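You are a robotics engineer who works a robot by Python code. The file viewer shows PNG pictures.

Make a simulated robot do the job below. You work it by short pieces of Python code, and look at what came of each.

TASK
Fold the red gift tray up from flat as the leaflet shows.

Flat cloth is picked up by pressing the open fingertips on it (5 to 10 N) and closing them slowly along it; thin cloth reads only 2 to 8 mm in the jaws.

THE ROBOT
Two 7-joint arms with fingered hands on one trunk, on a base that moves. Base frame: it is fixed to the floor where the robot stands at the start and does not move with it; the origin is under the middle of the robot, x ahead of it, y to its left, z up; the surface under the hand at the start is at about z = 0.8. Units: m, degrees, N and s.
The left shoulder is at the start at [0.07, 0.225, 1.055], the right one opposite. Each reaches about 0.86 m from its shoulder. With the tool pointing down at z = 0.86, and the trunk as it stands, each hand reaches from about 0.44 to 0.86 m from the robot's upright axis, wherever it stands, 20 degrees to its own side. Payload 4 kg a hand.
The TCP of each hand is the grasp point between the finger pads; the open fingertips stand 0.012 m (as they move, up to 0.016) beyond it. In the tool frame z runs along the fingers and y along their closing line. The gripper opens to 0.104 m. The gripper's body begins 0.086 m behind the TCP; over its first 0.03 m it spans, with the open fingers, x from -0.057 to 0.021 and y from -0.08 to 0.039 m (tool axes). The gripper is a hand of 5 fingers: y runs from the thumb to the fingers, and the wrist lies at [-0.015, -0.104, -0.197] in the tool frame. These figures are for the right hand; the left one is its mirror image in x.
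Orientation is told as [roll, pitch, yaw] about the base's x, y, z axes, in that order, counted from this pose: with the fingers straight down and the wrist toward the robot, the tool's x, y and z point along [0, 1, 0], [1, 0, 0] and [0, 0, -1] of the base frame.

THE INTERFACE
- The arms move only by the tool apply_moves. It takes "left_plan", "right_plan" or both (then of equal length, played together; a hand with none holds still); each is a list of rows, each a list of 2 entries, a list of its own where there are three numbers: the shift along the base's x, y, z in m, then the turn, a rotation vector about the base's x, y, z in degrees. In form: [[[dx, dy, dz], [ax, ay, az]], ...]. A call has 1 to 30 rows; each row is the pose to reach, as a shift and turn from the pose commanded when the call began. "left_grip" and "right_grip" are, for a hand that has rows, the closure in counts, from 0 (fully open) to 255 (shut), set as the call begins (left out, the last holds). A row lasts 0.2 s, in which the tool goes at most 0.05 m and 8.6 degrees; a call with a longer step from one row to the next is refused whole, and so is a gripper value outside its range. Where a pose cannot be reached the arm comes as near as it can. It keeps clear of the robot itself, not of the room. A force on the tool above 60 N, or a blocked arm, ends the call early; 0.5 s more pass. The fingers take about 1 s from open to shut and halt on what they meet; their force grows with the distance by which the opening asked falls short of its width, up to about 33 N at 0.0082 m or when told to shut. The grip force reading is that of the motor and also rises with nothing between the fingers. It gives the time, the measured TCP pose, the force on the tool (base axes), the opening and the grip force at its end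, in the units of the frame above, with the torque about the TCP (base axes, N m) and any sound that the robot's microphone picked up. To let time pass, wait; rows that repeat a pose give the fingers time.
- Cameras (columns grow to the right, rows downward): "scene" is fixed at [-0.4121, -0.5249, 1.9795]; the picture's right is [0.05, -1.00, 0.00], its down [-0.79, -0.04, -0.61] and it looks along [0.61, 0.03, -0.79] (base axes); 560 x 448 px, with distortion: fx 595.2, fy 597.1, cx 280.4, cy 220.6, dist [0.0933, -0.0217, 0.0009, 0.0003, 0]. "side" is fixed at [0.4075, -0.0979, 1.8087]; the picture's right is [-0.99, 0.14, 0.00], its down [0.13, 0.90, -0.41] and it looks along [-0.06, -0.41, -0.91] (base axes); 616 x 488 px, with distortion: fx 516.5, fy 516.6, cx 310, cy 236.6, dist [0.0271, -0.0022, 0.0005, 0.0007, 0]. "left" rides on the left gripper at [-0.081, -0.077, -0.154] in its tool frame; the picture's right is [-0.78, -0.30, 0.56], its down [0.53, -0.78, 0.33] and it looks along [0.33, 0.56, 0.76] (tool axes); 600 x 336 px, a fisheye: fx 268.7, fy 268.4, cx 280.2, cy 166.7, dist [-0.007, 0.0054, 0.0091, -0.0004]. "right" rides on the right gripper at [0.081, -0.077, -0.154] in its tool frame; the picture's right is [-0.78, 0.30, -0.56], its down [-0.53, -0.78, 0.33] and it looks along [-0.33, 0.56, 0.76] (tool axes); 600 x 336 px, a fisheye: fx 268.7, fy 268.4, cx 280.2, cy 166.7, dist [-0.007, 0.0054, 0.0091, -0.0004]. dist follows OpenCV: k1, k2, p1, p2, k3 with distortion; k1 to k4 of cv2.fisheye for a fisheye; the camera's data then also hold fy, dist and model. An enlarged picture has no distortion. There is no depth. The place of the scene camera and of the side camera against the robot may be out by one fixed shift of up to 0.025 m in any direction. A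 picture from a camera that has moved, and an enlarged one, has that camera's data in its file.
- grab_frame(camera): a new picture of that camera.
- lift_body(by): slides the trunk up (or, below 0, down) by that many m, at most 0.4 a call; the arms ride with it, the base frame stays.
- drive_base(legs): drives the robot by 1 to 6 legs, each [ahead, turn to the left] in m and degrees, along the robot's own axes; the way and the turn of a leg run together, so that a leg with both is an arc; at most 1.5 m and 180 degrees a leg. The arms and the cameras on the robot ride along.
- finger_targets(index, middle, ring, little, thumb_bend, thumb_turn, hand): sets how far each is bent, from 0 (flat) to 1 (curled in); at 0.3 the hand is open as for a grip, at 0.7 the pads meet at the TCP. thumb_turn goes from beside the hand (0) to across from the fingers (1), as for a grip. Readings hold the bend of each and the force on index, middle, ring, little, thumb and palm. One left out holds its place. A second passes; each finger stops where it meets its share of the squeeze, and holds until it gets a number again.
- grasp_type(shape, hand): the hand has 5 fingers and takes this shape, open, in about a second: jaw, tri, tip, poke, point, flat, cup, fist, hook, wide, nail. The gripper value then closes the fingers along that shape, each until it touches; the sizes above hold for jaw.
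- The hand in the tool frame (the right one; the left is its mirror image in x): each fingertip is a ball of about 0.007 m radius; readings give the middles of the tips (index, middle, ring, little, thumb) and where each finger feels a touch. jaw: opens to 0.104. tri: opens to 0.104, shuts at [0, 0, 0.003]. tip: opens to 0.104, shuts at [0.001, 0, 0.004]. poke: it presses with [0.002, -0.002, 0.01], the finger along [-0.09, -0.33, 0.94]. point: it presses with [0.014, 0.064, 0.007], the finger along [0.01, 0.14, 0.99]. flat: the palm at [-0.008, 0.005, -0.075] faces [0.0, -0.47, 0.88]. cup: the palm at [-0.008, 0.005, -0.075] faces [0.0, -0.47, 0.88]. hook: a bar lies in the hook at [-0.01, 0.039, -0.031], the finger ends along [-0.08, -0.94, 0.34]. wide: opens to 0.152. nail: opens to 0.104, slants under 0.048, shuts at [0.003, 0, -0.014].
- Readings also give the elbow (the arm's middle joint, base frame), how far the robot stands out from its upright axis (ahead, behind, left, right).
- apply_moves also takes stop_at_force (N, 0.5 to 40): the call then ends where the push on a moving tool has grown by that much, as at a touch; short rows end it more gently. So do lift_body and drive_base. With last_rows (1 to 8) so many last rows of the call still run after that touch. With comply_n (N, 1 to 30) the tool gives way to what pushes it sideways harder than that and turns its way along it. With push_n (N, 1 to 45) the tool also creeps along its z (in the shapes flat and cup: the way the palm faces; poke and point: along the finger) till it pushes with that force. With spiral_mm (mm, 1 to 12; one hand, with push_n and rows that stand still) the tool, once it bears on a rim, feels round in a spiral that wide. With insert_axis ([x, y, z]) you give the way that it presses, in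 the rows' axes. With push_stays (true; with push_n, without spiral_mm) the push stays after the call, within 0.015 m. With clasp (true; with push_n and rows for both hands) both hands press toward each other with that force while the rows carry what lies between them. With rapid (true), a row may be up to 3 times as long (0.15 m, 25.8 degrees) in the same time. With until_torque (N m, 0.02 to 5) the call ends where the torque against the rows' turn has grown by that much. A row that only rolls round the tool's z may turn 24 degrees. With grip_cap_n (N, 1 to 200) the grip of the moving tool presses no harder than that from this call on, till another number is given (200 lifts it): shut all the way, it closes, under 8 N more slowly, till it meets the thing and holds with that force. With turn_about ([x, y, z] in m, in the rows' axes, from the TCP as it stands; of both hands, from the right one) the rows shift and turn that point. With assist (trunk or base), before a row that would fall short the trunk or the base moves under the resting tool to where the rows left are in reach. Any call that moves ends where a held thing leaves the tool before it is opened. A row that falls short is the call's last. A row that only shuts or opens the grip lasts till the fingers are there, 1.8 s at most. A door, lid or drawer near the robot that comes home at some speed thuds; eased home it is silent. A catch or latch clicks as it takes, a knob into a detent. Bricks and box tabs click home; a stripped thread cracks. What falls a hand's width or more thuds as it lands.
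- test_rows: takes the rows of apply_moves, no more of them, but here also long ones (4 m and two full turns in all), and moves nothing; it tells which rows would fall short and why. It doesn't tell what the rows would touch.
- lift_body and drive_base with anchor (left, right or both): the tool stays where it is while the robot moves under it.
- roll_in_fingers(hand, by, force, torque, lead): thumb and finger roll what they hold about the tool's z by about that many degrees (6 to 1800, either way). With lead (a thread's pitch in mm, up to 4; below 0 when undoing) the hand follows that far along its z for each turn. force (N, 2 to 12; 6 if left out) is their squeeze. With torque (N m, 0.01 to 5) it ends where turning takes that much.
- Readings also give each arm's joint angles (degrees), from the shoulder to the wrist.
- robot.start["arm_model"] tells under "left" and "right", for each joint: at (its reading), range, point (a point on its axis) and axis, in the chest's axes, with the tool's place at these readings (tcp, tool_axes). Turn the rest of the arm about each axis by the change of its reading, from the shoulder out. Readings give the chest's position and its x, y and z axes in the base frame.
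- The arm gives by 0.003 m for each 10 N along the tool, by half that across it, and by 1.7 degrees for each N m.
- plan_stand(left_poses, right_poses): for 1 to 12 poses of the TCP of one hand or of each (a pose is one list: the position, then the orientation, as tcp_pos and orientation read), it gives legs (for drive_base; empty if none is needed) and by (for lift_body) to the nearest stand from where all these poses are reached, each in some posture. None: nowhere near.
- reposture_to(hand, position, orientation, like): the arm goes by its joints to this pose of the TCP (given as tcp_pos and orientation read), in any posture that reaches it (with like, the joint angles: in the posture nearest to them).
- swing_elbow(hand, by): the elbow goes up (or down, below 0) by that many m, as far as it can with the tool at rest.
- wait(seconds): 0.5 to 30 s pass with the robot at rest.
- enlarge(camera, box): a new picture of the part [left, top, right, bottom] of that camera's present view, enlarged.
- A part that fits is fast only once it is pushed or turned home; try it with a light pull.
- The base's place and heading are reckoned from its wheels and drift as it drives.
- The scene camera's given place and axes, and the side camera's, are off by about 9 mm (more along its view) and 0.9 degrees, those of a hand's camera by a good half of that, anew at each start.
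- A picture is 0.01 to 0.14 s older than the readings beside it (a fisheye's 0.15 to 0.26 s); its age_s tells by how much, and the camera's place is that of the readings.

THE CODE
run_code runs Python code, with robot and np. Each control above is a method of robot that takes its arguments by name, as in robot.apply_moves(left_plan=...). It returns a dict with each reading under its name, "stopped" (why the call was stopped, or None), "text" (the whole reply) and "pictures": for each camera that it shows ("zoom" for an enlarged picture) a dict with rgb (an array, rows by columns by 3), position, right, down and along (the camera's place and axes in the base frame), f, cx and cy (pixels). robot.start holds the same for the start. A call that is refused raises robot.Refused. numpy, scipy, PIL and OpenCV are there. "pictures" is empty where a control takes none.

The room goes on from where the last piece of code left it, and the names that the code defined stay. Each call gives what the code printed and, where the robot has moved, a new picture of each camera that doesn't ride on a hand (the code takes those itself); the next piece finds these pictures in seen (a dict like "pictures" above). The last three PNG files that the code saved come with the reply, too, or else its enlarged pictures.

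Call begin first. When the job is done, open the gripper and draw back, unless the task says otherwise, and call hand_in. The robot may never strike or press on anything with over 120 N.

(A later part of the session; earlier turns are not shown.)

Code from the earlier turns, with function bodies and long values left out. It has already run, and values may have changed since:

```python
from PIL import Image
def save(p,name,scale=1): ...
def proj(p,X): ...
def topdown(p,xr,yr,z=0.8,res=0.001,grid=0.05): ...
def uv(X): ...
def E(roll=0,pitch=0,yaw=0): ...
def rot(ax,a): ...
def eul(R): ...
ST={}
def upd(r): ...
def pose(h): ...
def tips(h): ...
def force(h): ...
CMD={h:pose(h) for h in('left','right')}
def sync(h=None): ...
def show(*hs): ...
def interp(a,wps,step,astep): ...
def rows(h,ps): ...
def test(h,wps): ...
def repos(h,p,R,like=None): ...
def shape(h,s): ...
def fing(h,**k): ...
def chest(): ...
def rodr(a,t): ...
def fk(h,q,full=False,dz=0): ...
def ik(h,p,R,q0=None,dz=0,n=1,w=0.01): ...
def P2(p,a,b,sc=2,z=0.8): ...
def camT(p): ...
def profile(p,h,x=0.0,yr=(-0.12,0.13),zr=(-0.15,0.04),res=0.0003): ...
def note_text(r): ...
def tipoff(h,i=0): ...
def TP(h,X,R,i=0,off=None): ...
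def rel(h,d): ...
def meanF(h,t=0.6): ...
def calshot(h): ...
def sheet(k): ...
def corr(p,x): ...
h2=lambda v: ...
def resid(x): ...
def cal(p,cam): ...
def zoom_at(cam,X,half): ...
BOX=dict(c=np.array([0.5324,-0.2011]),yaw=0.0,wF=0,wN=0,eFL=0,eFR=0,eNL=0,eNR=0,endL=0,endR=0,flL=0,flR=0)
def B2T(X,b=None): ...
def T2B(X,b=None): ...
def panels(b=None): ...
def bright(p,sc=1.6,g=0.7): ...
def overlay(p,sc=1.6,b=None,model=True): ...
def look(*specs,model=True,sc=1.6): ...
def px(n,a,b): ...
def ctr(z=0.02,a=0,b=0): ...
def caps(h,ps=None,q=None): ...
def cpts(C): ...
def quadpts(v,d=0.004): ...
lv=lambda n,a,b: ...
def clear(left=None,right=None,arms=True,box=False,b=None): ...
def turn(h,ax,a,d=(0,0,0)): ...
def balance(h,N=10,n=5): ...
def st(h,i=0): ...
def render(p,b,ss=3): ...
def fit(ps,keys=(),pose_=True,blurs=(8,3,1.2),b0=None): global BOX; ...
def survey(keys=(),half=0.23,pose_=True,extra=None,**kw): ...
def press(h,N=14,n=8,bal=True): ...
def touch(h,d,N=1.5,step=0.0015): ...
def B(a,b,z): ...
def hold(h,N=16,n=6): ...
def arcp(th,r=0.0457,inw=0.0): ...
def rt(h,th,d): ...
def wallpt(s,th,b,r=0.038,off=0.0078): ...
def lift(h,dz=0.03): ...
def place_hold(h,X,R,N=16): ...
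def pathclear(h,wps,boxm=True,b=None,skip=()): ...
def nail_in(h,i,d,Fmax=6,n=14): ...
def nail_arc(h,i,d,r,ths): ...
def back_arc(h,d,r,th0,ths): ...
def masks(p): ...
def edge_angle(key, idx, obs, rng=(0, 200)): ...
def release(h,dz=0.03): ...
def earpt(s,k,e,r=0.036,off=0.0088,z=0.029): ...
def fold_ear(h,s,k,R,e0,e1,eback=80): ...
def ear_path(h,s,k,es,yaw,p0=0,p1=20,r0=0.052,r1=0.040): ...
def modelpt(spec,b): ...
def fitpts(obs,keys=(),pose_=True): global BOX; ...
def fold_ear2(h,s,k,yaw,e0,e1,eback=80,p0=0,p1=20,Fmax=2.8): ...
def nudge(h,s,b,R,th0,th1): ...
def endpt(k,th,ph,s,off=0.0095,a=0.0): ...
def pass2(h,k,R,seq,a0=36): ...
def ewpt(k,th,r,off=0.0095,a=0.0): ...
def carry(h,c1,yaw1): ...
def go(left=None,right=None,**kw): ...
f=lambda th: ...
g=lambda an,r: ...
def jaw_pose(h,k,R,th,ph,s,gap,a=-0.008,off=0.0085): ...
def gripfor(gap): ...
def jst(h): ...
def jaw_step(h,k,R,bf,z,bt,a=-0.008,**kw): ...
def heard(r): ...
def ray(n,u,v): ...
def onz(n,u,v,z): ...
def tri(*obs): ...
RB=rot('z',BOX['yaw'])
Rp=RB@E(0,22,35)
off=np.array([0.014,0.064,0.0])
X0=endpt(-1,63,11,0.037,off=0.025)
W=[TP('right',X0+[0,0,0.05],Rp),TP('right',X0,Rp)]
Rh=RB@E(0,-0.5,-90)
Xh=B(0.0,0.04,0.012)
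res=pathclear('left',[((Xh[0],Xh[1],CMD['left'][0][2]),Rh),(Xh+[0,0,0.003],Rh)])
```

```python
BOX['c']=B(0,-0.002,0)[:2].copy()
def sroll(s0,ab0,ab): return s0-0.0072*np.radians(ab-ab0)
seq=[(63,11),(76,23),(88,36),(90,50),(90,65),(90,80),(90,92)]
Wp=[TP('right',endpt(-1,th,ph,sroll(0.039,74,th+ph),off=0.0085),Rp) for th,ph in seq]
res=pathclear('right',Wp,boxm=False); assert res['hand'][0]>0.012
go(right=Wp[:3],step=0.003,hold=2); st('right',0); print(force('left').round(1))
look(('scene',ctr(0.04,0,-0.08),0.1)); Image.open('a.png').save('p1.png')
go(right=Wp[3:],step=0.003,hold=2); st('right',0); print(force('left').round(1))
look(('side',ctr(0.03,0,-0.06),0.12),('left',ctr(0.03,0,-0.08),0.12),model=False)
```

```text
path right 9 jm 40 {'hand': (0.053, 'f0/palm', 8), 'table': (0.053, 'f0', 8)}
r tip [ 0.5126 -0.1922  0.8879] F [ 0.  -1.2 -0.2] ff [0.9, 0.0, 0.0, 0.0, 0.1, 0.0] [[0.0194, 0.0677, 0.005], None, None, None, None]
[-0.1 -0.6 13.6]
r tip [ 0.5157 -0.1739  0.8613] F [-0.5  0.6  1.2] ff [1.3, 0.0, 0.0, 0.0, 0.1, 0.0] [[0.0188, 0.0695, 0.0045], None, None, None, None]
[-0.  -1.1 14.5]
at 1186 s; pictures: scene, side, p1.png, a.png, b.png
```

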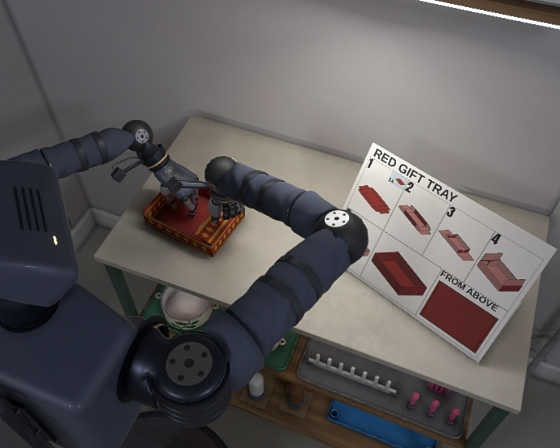

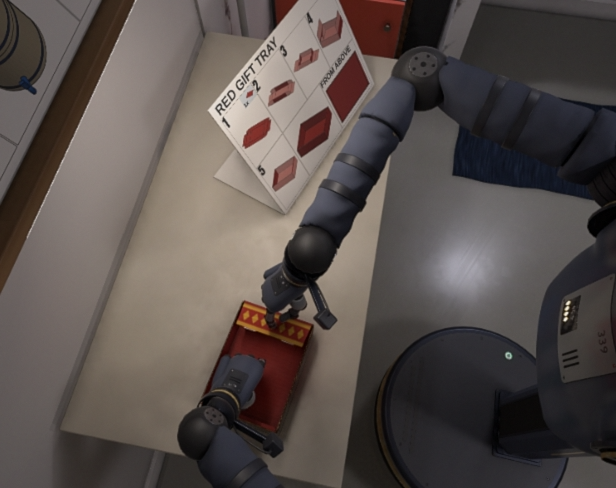

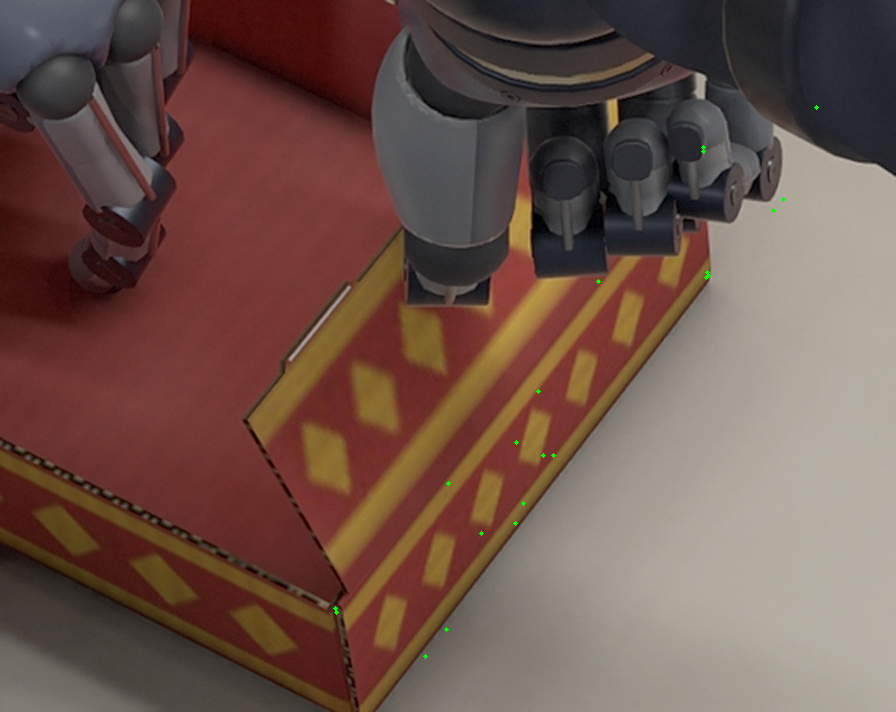

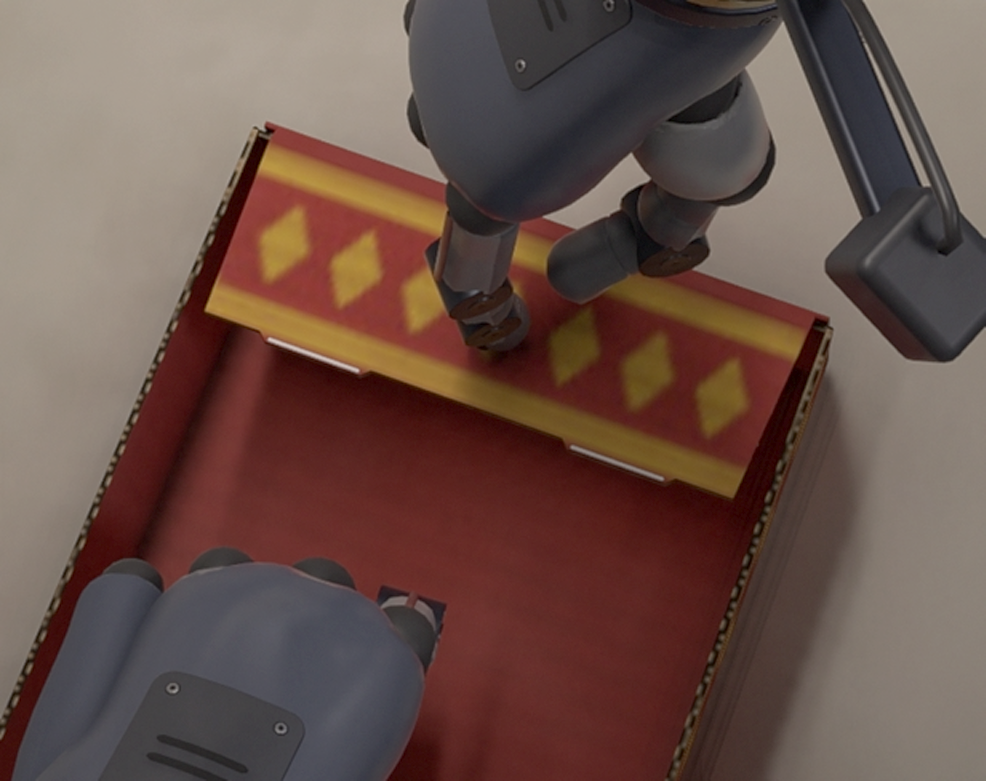

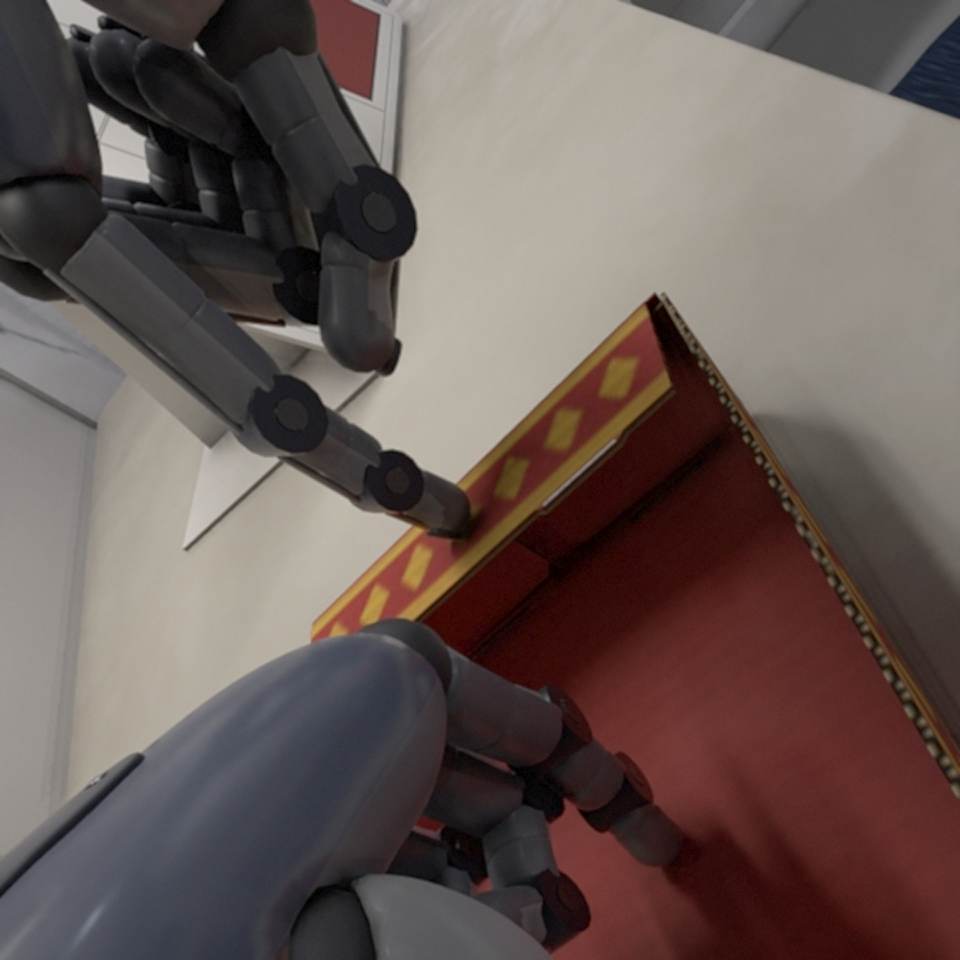

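```python
seq=[(85,85),(75,73),(65,60)]
Wb=[TP('right',endpt(-1,th,ph,sroll(0.039,74,th+ph),off=0.0085),Rp) for th,ph in seq]+[TP('right',endpt(-1,62,55,0.036,off=0.02),Rp)]
go(right=Wb,step=0.004,hold=3); st('right',0)
BOX['endR']=63; BOX['flR']=60
look(('side',ctr(0.05,0,-0.09),0.11),('scene',ctr(0.05,0,-0.09),0.11))
print({k:T2B(v).round(3).tolist() for k,v in panels().items() if k in('endR','flR')})
```

```text
r tip [ 0.5086 -0.2275  0.8906] F [-0.2  0.  -0.3] ff [0.0, 0.1, 0.0, 0.0, 0.1, 0.0] 
{'endR': [[0.072, -0.099, 0.001], [0.072, -0.121, 0.045], [-0.072, -0.121, 0.045], [-0.072, -0.099, 0.001]], 'flR': [[0.066, -0.121, 0.049], [0.066, -0.096, 0.088], [-0.066, -0.096, 0.088], [-0.066, -0.121, 0.049]]}
at 1190 s; pictures: scene, side, a.png, b.png
```

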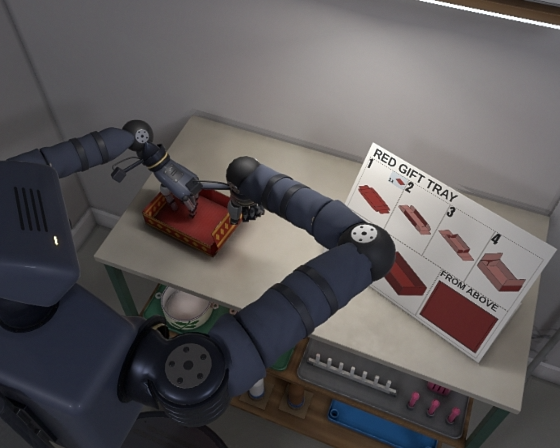

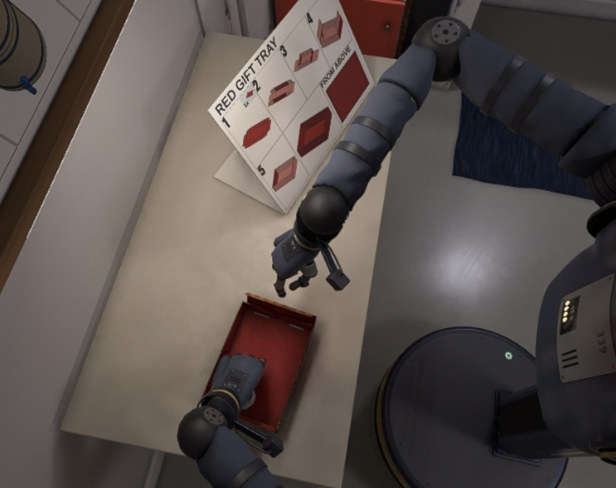

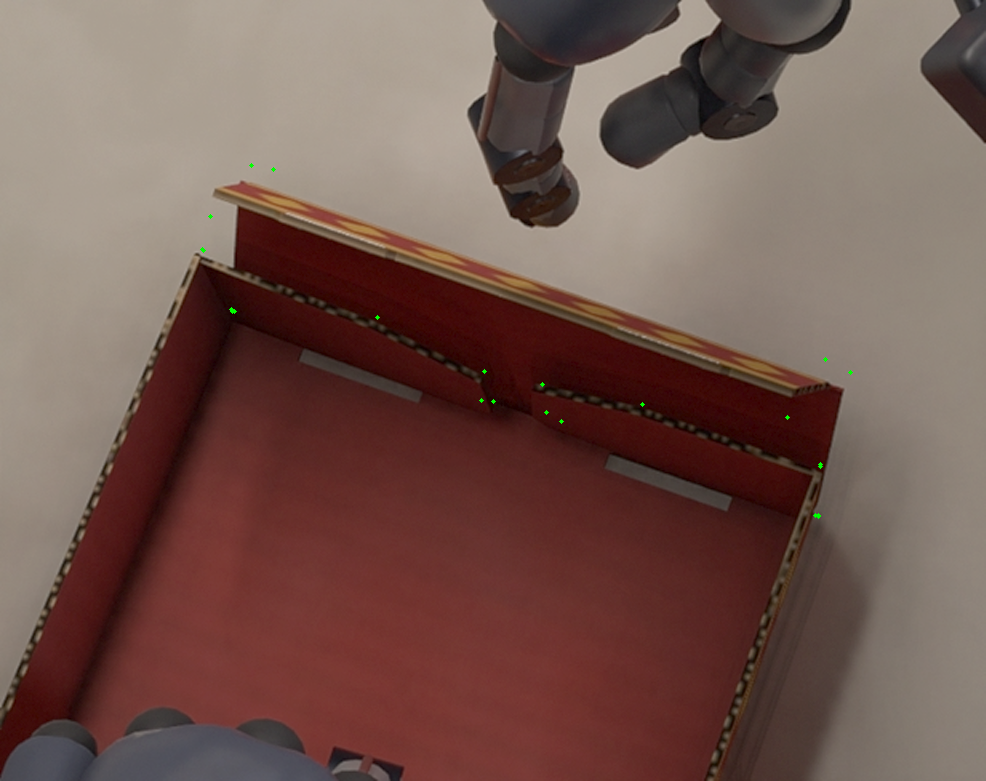

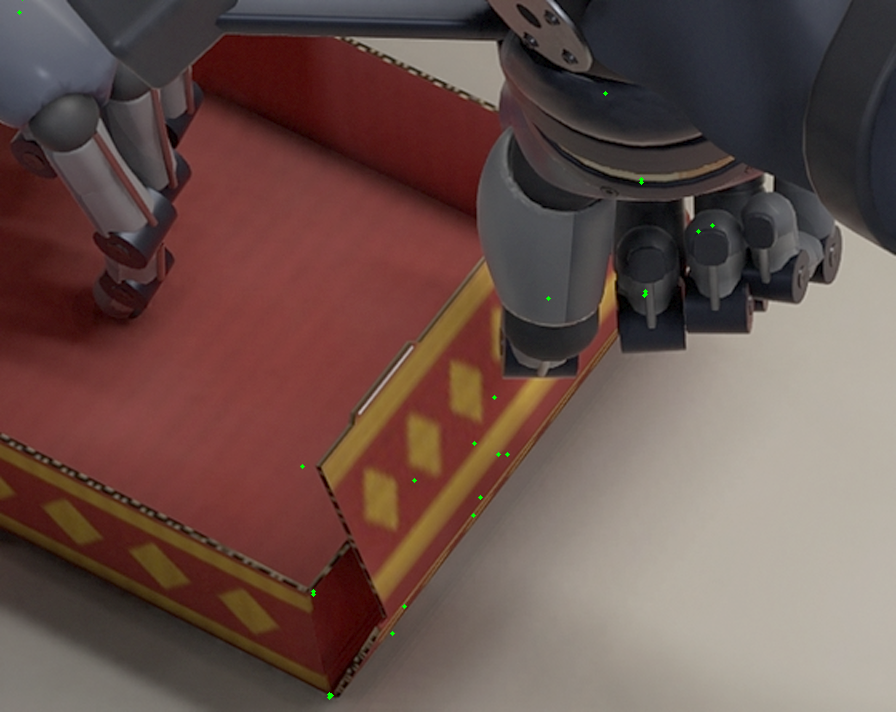

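```python
fitpts([('a',361,376,'slot',2),('a',669,482,'slot',3),('a',795,392,'flR',2),('b',319,466,'flR',2),('a',843,390,'endR',2),('a',215,191,'flR',1)],keys=('endR','flR'))
RB=rot('z',BOX['yaw']); Rp=RB@E(0,22,35)
th0,ph0=BOX['endR'],BOX['flR']
seq=[(th0,ph0),(77,ph0+17),(88,90),(90,105),(90,120),(90,135),(90,146),(90,153)]
Wp=[TP('right',endpt(-1,th,ph,sroll(0.039,th0+ph0,th+ph),off=0.0085),Rp) for th,ph in seq]
W0=[TP('right',endpt(-1,th0,ph0,0.039,off=0.016),Rp)]
res=pathclear('right',W0+Wp,boxm=False); assert res['hand'][0]>0.012
go(right=W0+Wp[:5],step=0.003,hold=2); st('right',0); print(force('left').round(1))
go(right=Wp[5:],step=0.003,hold=2); st('right',0); print(force('left').round(1))
look(('side',ctr(0.03,0,-0.06),0.12),('left',ctr(0.03,0,-0.08),0.12),model=False)
```

```text
{'c': [0.5259, -0.1017], 'yaw': -7.7, 'wF': 87.9, 'wN': 90.0, 'eFL': 88.0, 'eFR': 91.2, 'eNL': 85.0, 'eNR': 89.2, 'endL': 90.0, 'endR': 65.5, 'flL': 180.0, 'flR': 46.0} [ 0.4  0.2 -0.   0.4 -0.2 -0.5 -0.6 -1.   0.4 -0.7  0.  -0.2]
path right 11 jm 40 {'hand': (0.045, 'f0/palm', 6), 'table': (0.027, 'f0', 10)}
r tip [ 0.5157 -0.1691  0.8476] F [-0.5  0.7  1.8] ff [1.5, 0.0, 0.1, 0.1, 0.0, 0.1] [[0.0103, 0.0691, 0.0047], None, None, None, None]
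[ 0.2 -0.3 14.2]
r tip [ 0.5167 -0.1785  0.8374] F [-0.   2.1  1.9] ff [2.4, 0.0, 0.0, 0.0, 0.1, 0.0] [[0.0107, 0.066, 0.0041], None, None, None, None]
[-0.2 -1.  14.8]
at 1200 s; pictures: scene, side, a.png, b.png
```

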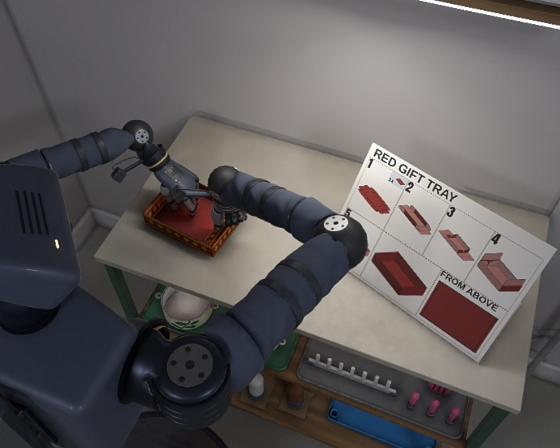

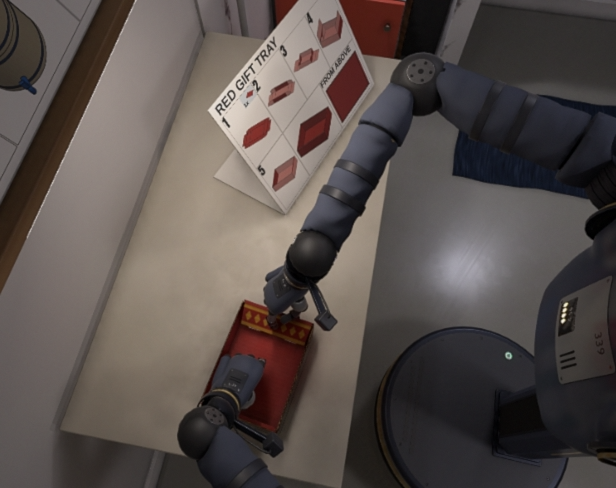

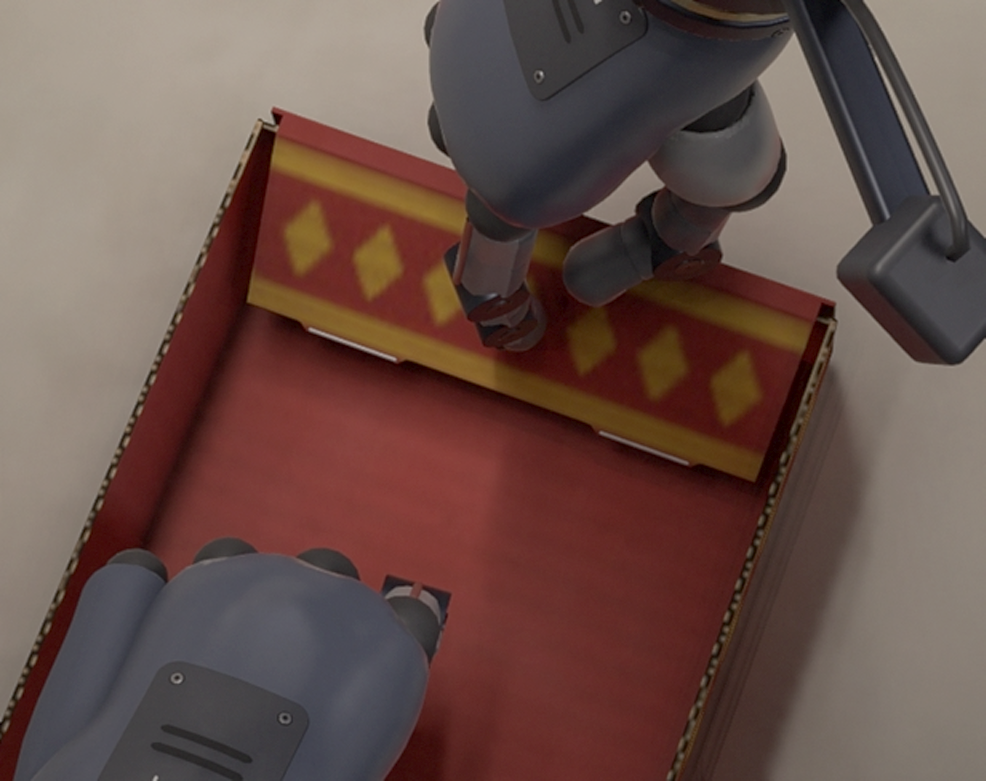

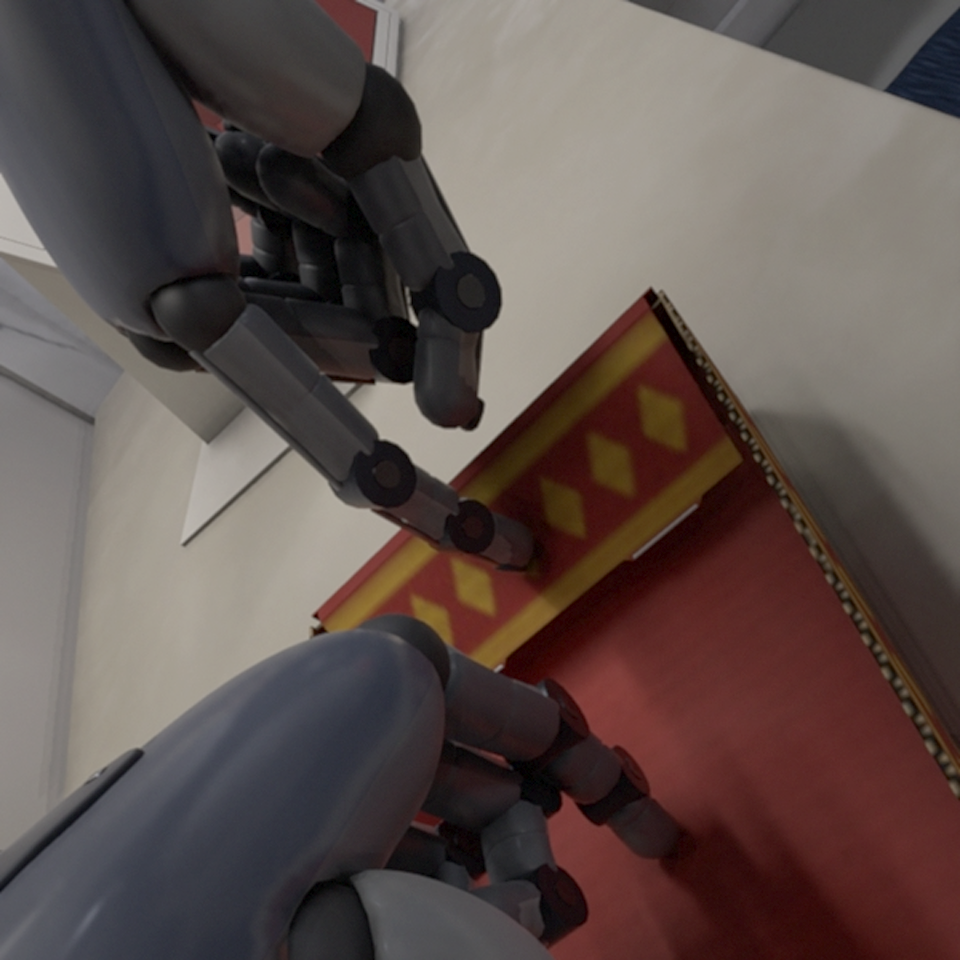

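```python
seq=[(90,140),(86,128),(76,114),(66,100)]
Wb=[TP('right',endpt(-1,th,ph,sroll(0.039,th0+ph0,th+ph),off=0.0085),Rp) for th,ph in seq]+[TP('right',endpt(-1,64,92,0.033,off=0.02),Rp)]
go(right=Wb,step=0.004,hold=3); st('right',0)
go(right=[rel('right',(0,0,0.055))],step=0.015,hold=1); sync('right')
BOX['endR']=65; BOX['flR']=95
look(('side',ctr(0.04,0,-0.09),0.11),('scene',ctr(0.04,0,-0.09),0.11))
```

```text
r tip [ 0.5105 -0.198   0.8803] F [ 1.1 -0.8 -1.1] ff [0.1, 0.0, 0.0, 0.0, 0.1, 0.0]
at 1206 s; pictures: scene, side, a.png, b.png
```

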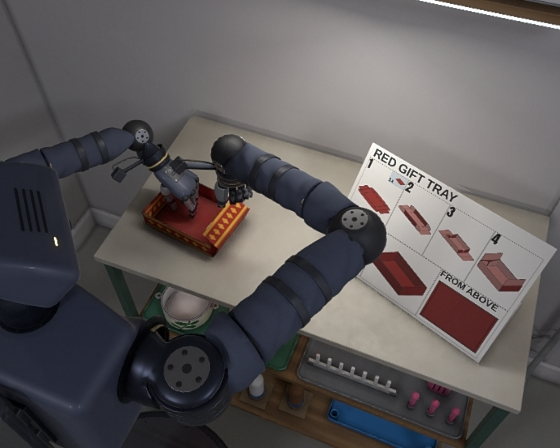

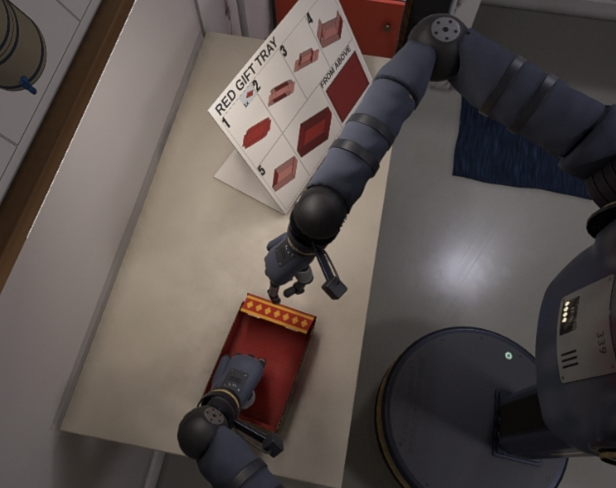

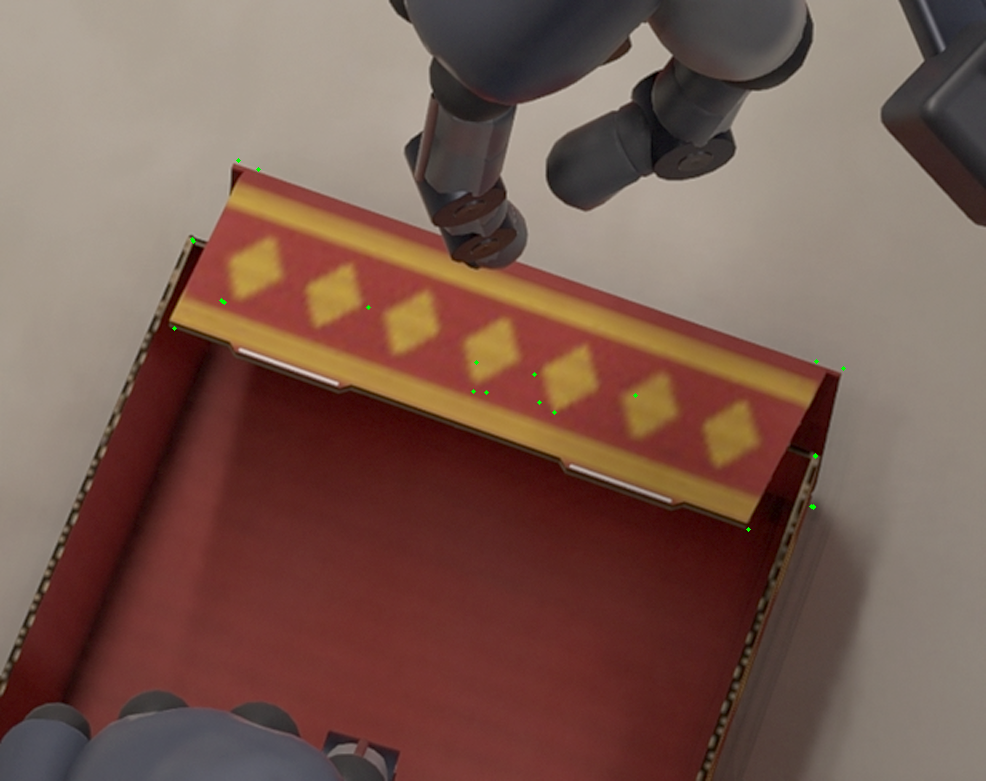

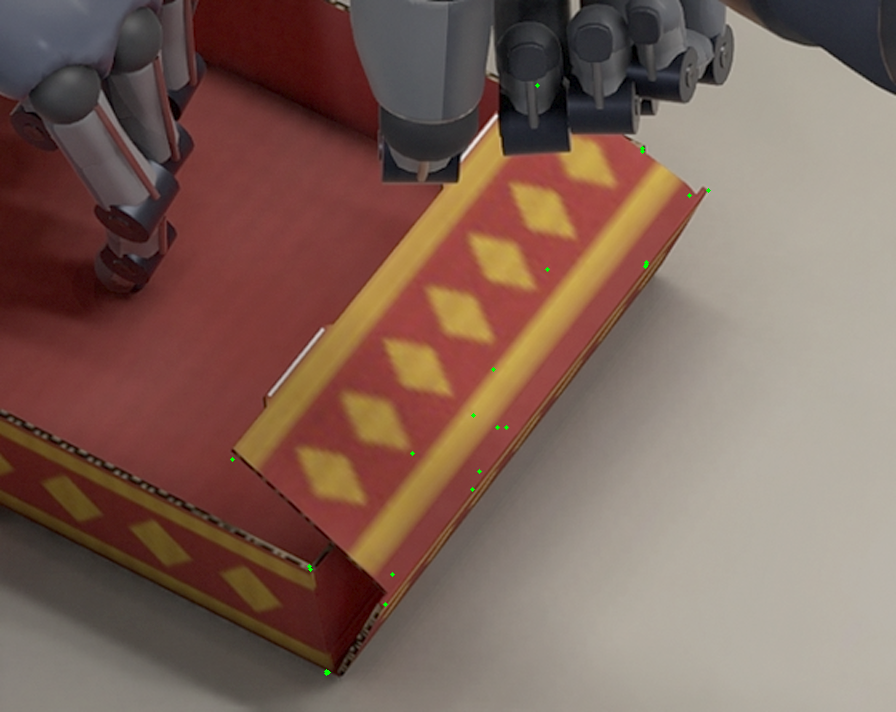

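```python
BOX['endR']=66; BOX['flR']=92
Rjr=RB@E(0,0,90)
W=[(B(-0.008,-0.135,0.135),Rjr)]
res=pathclear('right',W); assert res['leaf'][0]>0.02 and res['hand'][0]>0.02
go(right=W,step=0.015,hold=1); sync('right')
shape('right','jaw'); upd(robot.wait(seconds=1.5)); sync('right')
go(right=[(B(-0.008,-0.135,0.135),Rjr)],right_grip=150,grip_cap_n=12,hold=5); print(ST['right_fingertips'])
Wj=[jaw_pose('right',-1,Rjr,th,ph,s,0.0576) for th,ph,s in [(66,92,0.040),(76,100,0.039),(85,108,0.037)]]
print([T2B(w[0]).round(4) for w in Wj])
res=pathclear('right',[(Wj[0][0]+[0,0,0.03],Rjr)]+Wj+[(B(-0.008,-0.0885,0.05),Rjr),(B(-0.008,-0.089,0.017),Rjr)],boxm=False)
```

```text
path right 8 jm 41 {}
[[0.0062, 0.0267, 0.0042], [-0.0108, 0.0289, 0.0038], [-0.0278, 0.0285, 0.0], [-0.0423, 0.0315, -0.0116], [0.0004, -0.0264, 0.003]]
[array([-0.008 , -0.1124,  0.077 ]), array([-0.008 , -0.099 ,  0.0677]), array([-0.008 , -0.0911,  0.0571])]
path right 12 jm 46 {'hand': (0.018, 'f1/palm', 8), 'table': (0.005, 'f0', 11)}
at 1212 s; pictures: scene, side
```

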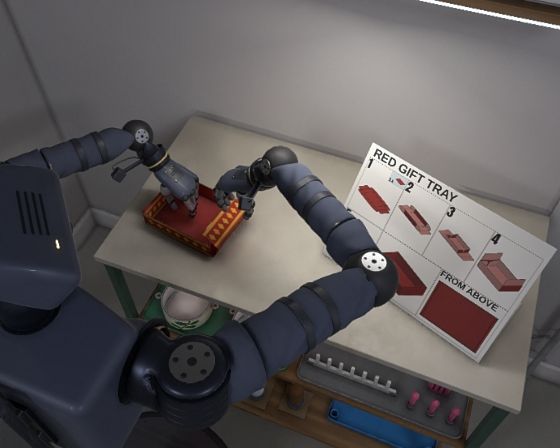

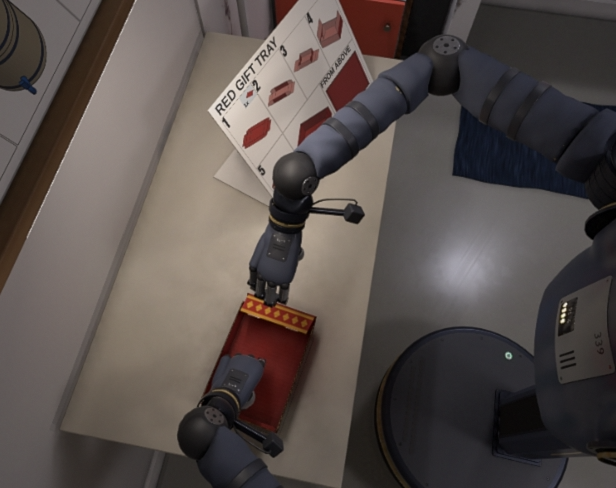

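```python
go(right=[(Wj[0][0]+[0,0,0.015],Rjr)],step=0.015,hold=1)
go(right=Wj,step=0.0025,hold=2); jst('right')
for bf,z,bt in [(0.062,0.047,0.115),(0.063,0.042,0.1105),(0.066,0.036,0.1095)]:
    r=jaw_step('right',-1,Rjr,bf,z,bt,grip_cap_n=12)
print(force('left').round(1))
look(('side',ctr(0.03,0,-0.08),0.11),('left',ctr(0.02,0,-0.08),0.10),model=False)
```

```text
idx [-0.0612  0.0512] th [-0.1189  0.0527] F [ 0.4 -0.5  0. ] [0.0, 0.4, 0.1, 0.0, 0.0, 0.0] open 0.0439
161 idx [-0.0615  0.0452] th [-0.1151  0.0456] F [-0.4  0.1  0.4] [0.0, 0.8, 0.0, 0.0, 0.1, 0.0] open 0.0375
174 idx [-0.0649  0.0406] th [-0.1099  0.0429] F [-0.6 -0.6  0.5] [0.0, 0.6, 0.1, 0.1, 0.8, 0.0] open 0.033
184 idx [-0.0669  0.0356] th [-0.1093  0.0371] F [-0.  -1.4  2.1] [0.1, 0.9, 0.0, 0.0, 1.1, 0.1] open 0.0282
[-0.1 -1.4 14.5]
at 1223 s; pictures: scene, side, a.png, b.png
```

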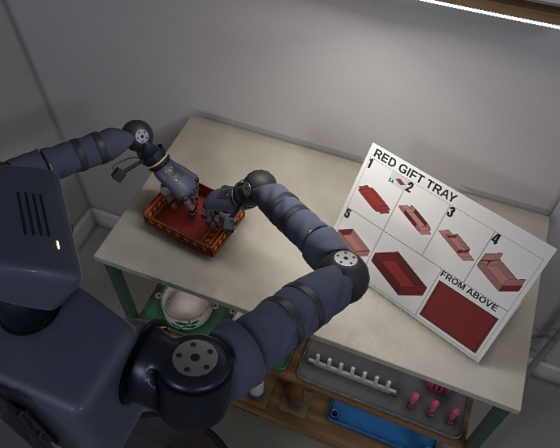

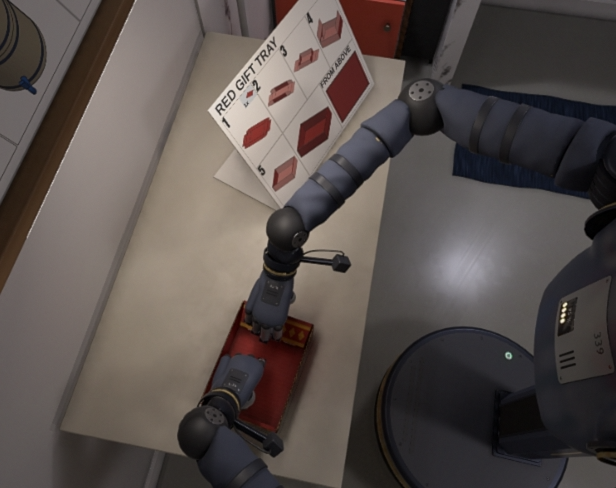

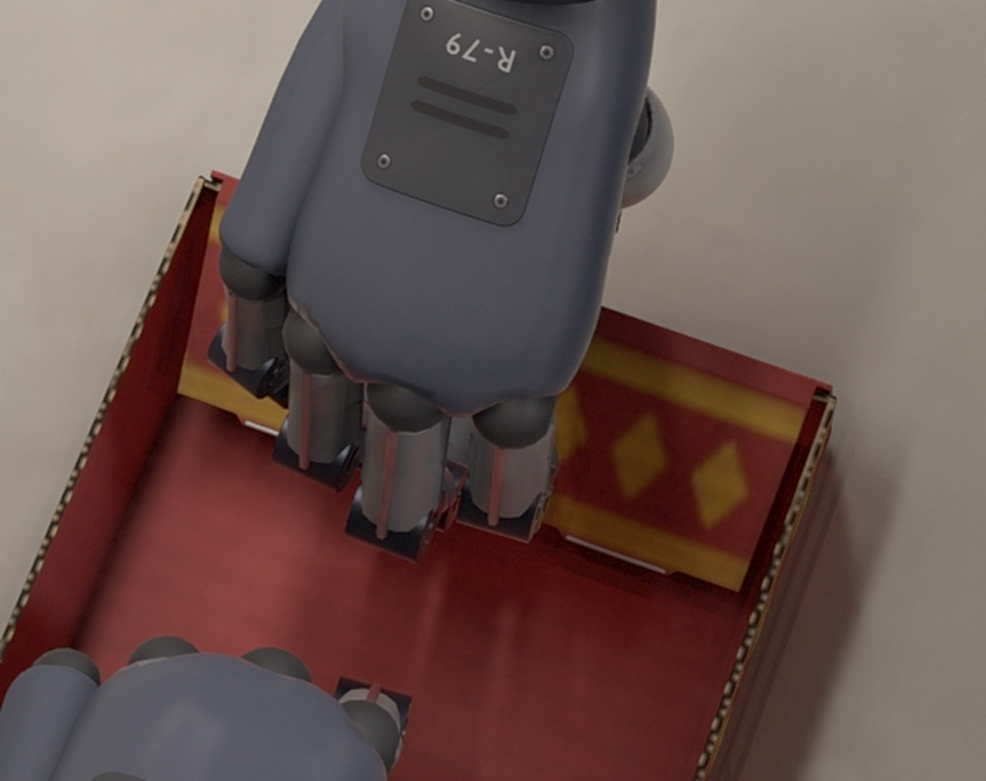

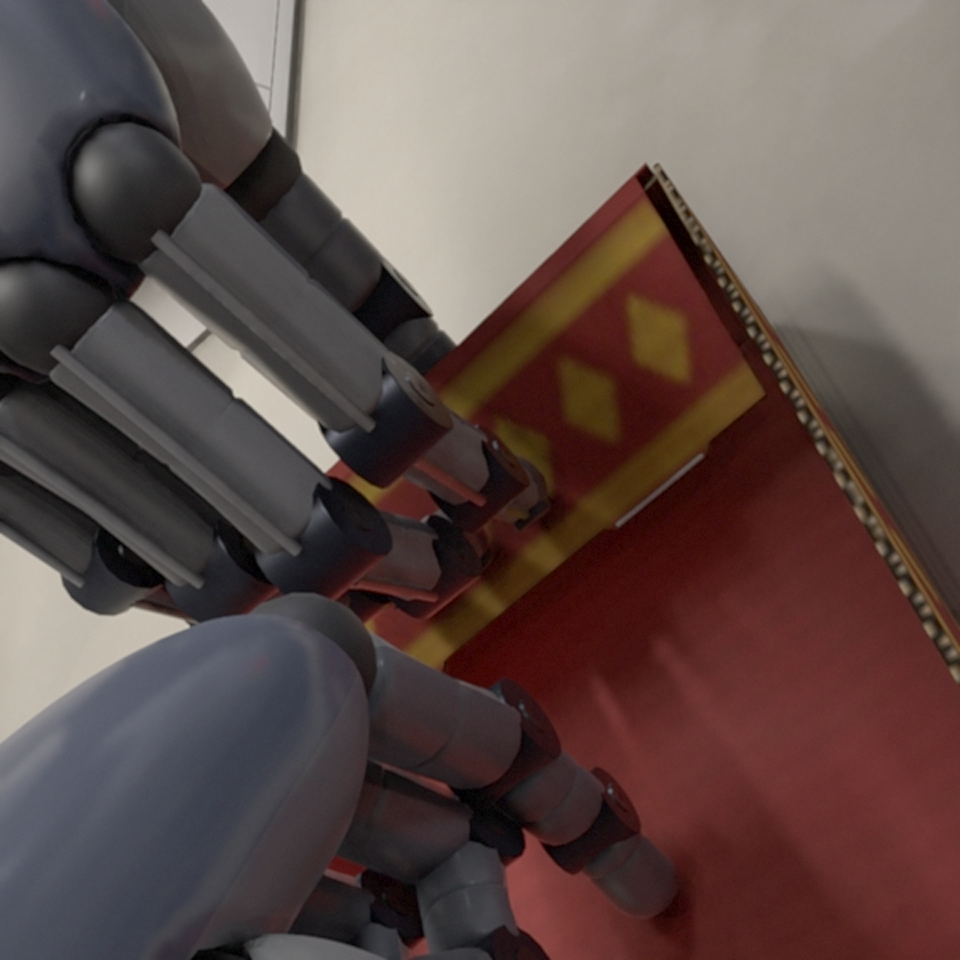

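```python
for bf,z,bt in [(0.070,0.031,0.1092),(0.075,0.027,0.109),(0.080,0.0255,0.1085),(0.076,0.025,0.1098),(0.070,0.020,0.1105),(0.068,0.0135,0.1105),(0.075,0.0135,0.109)]:
    r=jaw_step('right',-1,Rjr,bf,z,bt,grip_cap_n=12)
print(force('left').round(1))
look(('side',ctr(0.02,0,-0.08),0.10),('left',ctr(0.02,0,-0.08),0.10),model=False)
```

```text
195 idx [-0.0731  0.0332] th [-0.1081  0.034 ] F [-0.  -2.2  2.9] [0.4, 0.8, 0.1, 0.1, 2.9, 0.1] open 0.0244
207 idx [-0.0775  0.0283] th [-0.11    0.0288] F [-0.7 -2.6  3.8] [0.6, 0.3, 0.7, 0.1, 3.0, 0.0] open 0.0212
221 idx [-0.082   0.0259] th [-0.107   0.0281] F [-1.  -3.9  4. ] [2.6, 1.7, 1.0, 0.0, 9.3, 0.0] open 0.0155
208 idx [-0.0778  0.0251] th [-0.1094  0.0267] F [-0.2 -1.5  1.1] [0.9, 0.5, 0.1, 0.1, 2.5, 0.1] open 0.0196
192 idx [-0.0712  0.0211] th [-0.1084  0.0212] F [-1.2 -3.   1.8] [0.3, 0.0, 0.5, 0.1, 2.4, 0.1] open 0.0262
187 idx [-0.0683  0.0142] th [-0.1109  0.015 ] F [0.5 0.6 0.8] [0.3, 0.3, 0.1, 0.0, 0.0, 0.0] open 0.0289
207 idx [-0.0783  0.0148] th [-0.1091  0.0154] F [-2.  -2.9  0.5] [2.9, 1.6, 0.4, 0.0, 8.1, 0.0] open 0.0207
[-0.3 -0.  13.9]
at 1233 s; pictures: scene, side, a.png, b.png
```

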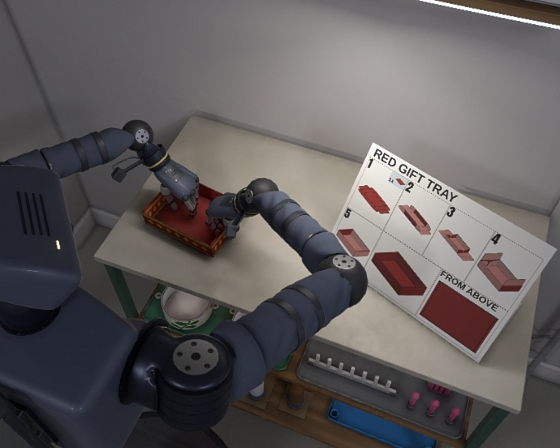

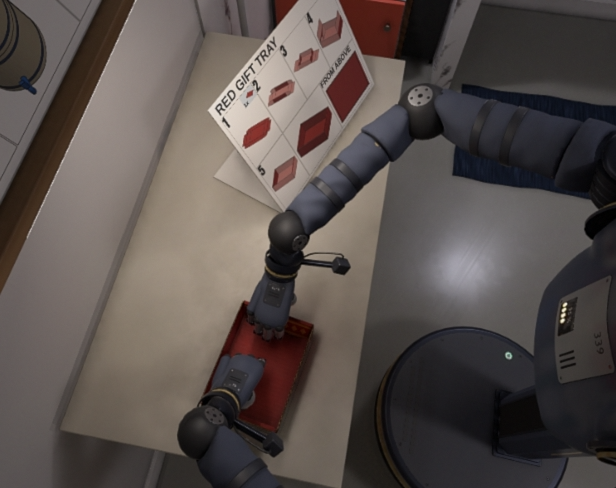

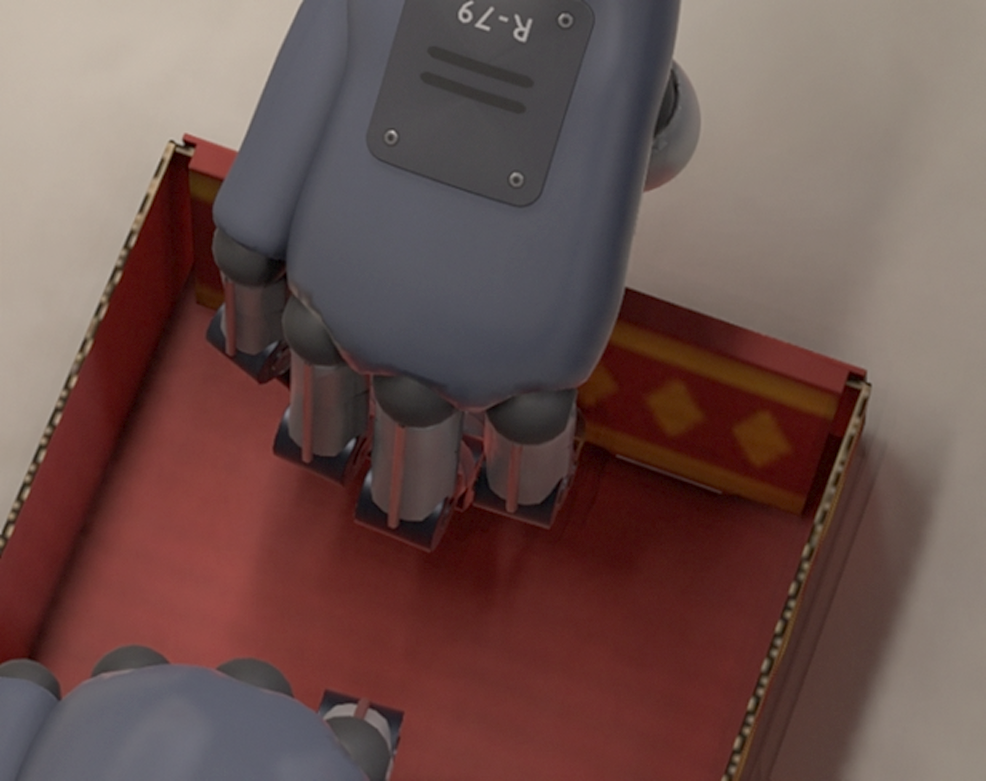

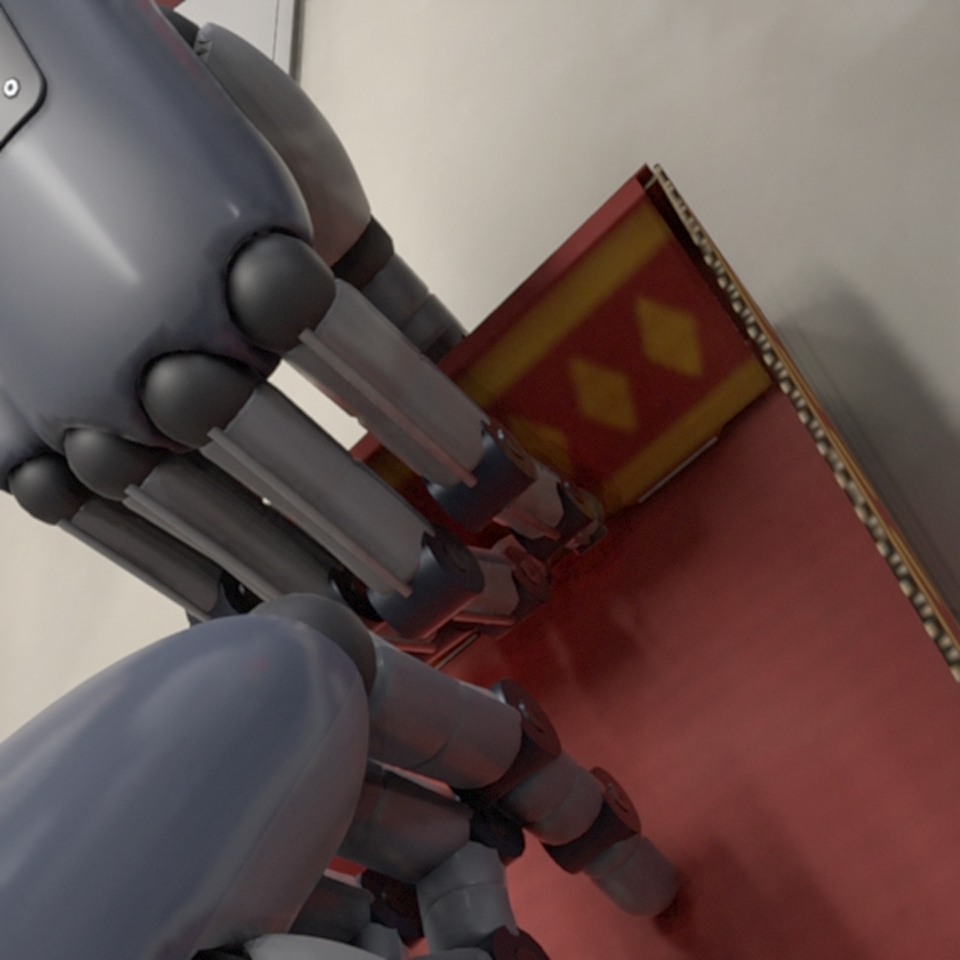

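```python
r=jaw_step('right',-1,Rjr,0.0825,0.0140,0.1100,grip_cap_n=12)
r=jaw_step('right',-1,Rjr,0.0875,0.0150,0.1090,grip_cap_n=18)
r=jaw_step('right',-1,Rjr,0.091,0.0155,0.1060)
print(force('left').round(1))
look(('side',B(-0.03,-0.092,0.01),0.05),('left',B(-0.035,-0.095,0.005),0.04),model=False)
```

```text
223 idx [-0.0814  0.013 ] th [-0.109   0.0151] F [ 1.   0.8 -0.8] [5.6, 3.7, 0.9, 0.0, 9.2, 0.1] open 0.0165
238 idx [-0.088   0.0121] th [-0.1098  0.0133] F [-0.8 -0.1 -2.5] [6.4, 4.4, 0.0, 0.1, 12.2, 0.1] open 0.011
254 idx [-0.09    0.0134] th [-0.1086  0.0148] F [ 0.2 -1.3 -4.4] [5.7, 4.4, 0.5, 1.2, 13.2, 0.0] open 0.0074
[-0.9  0.6 15.6]
at 1237 s; pictures: scene, side, a.png, b.png
```

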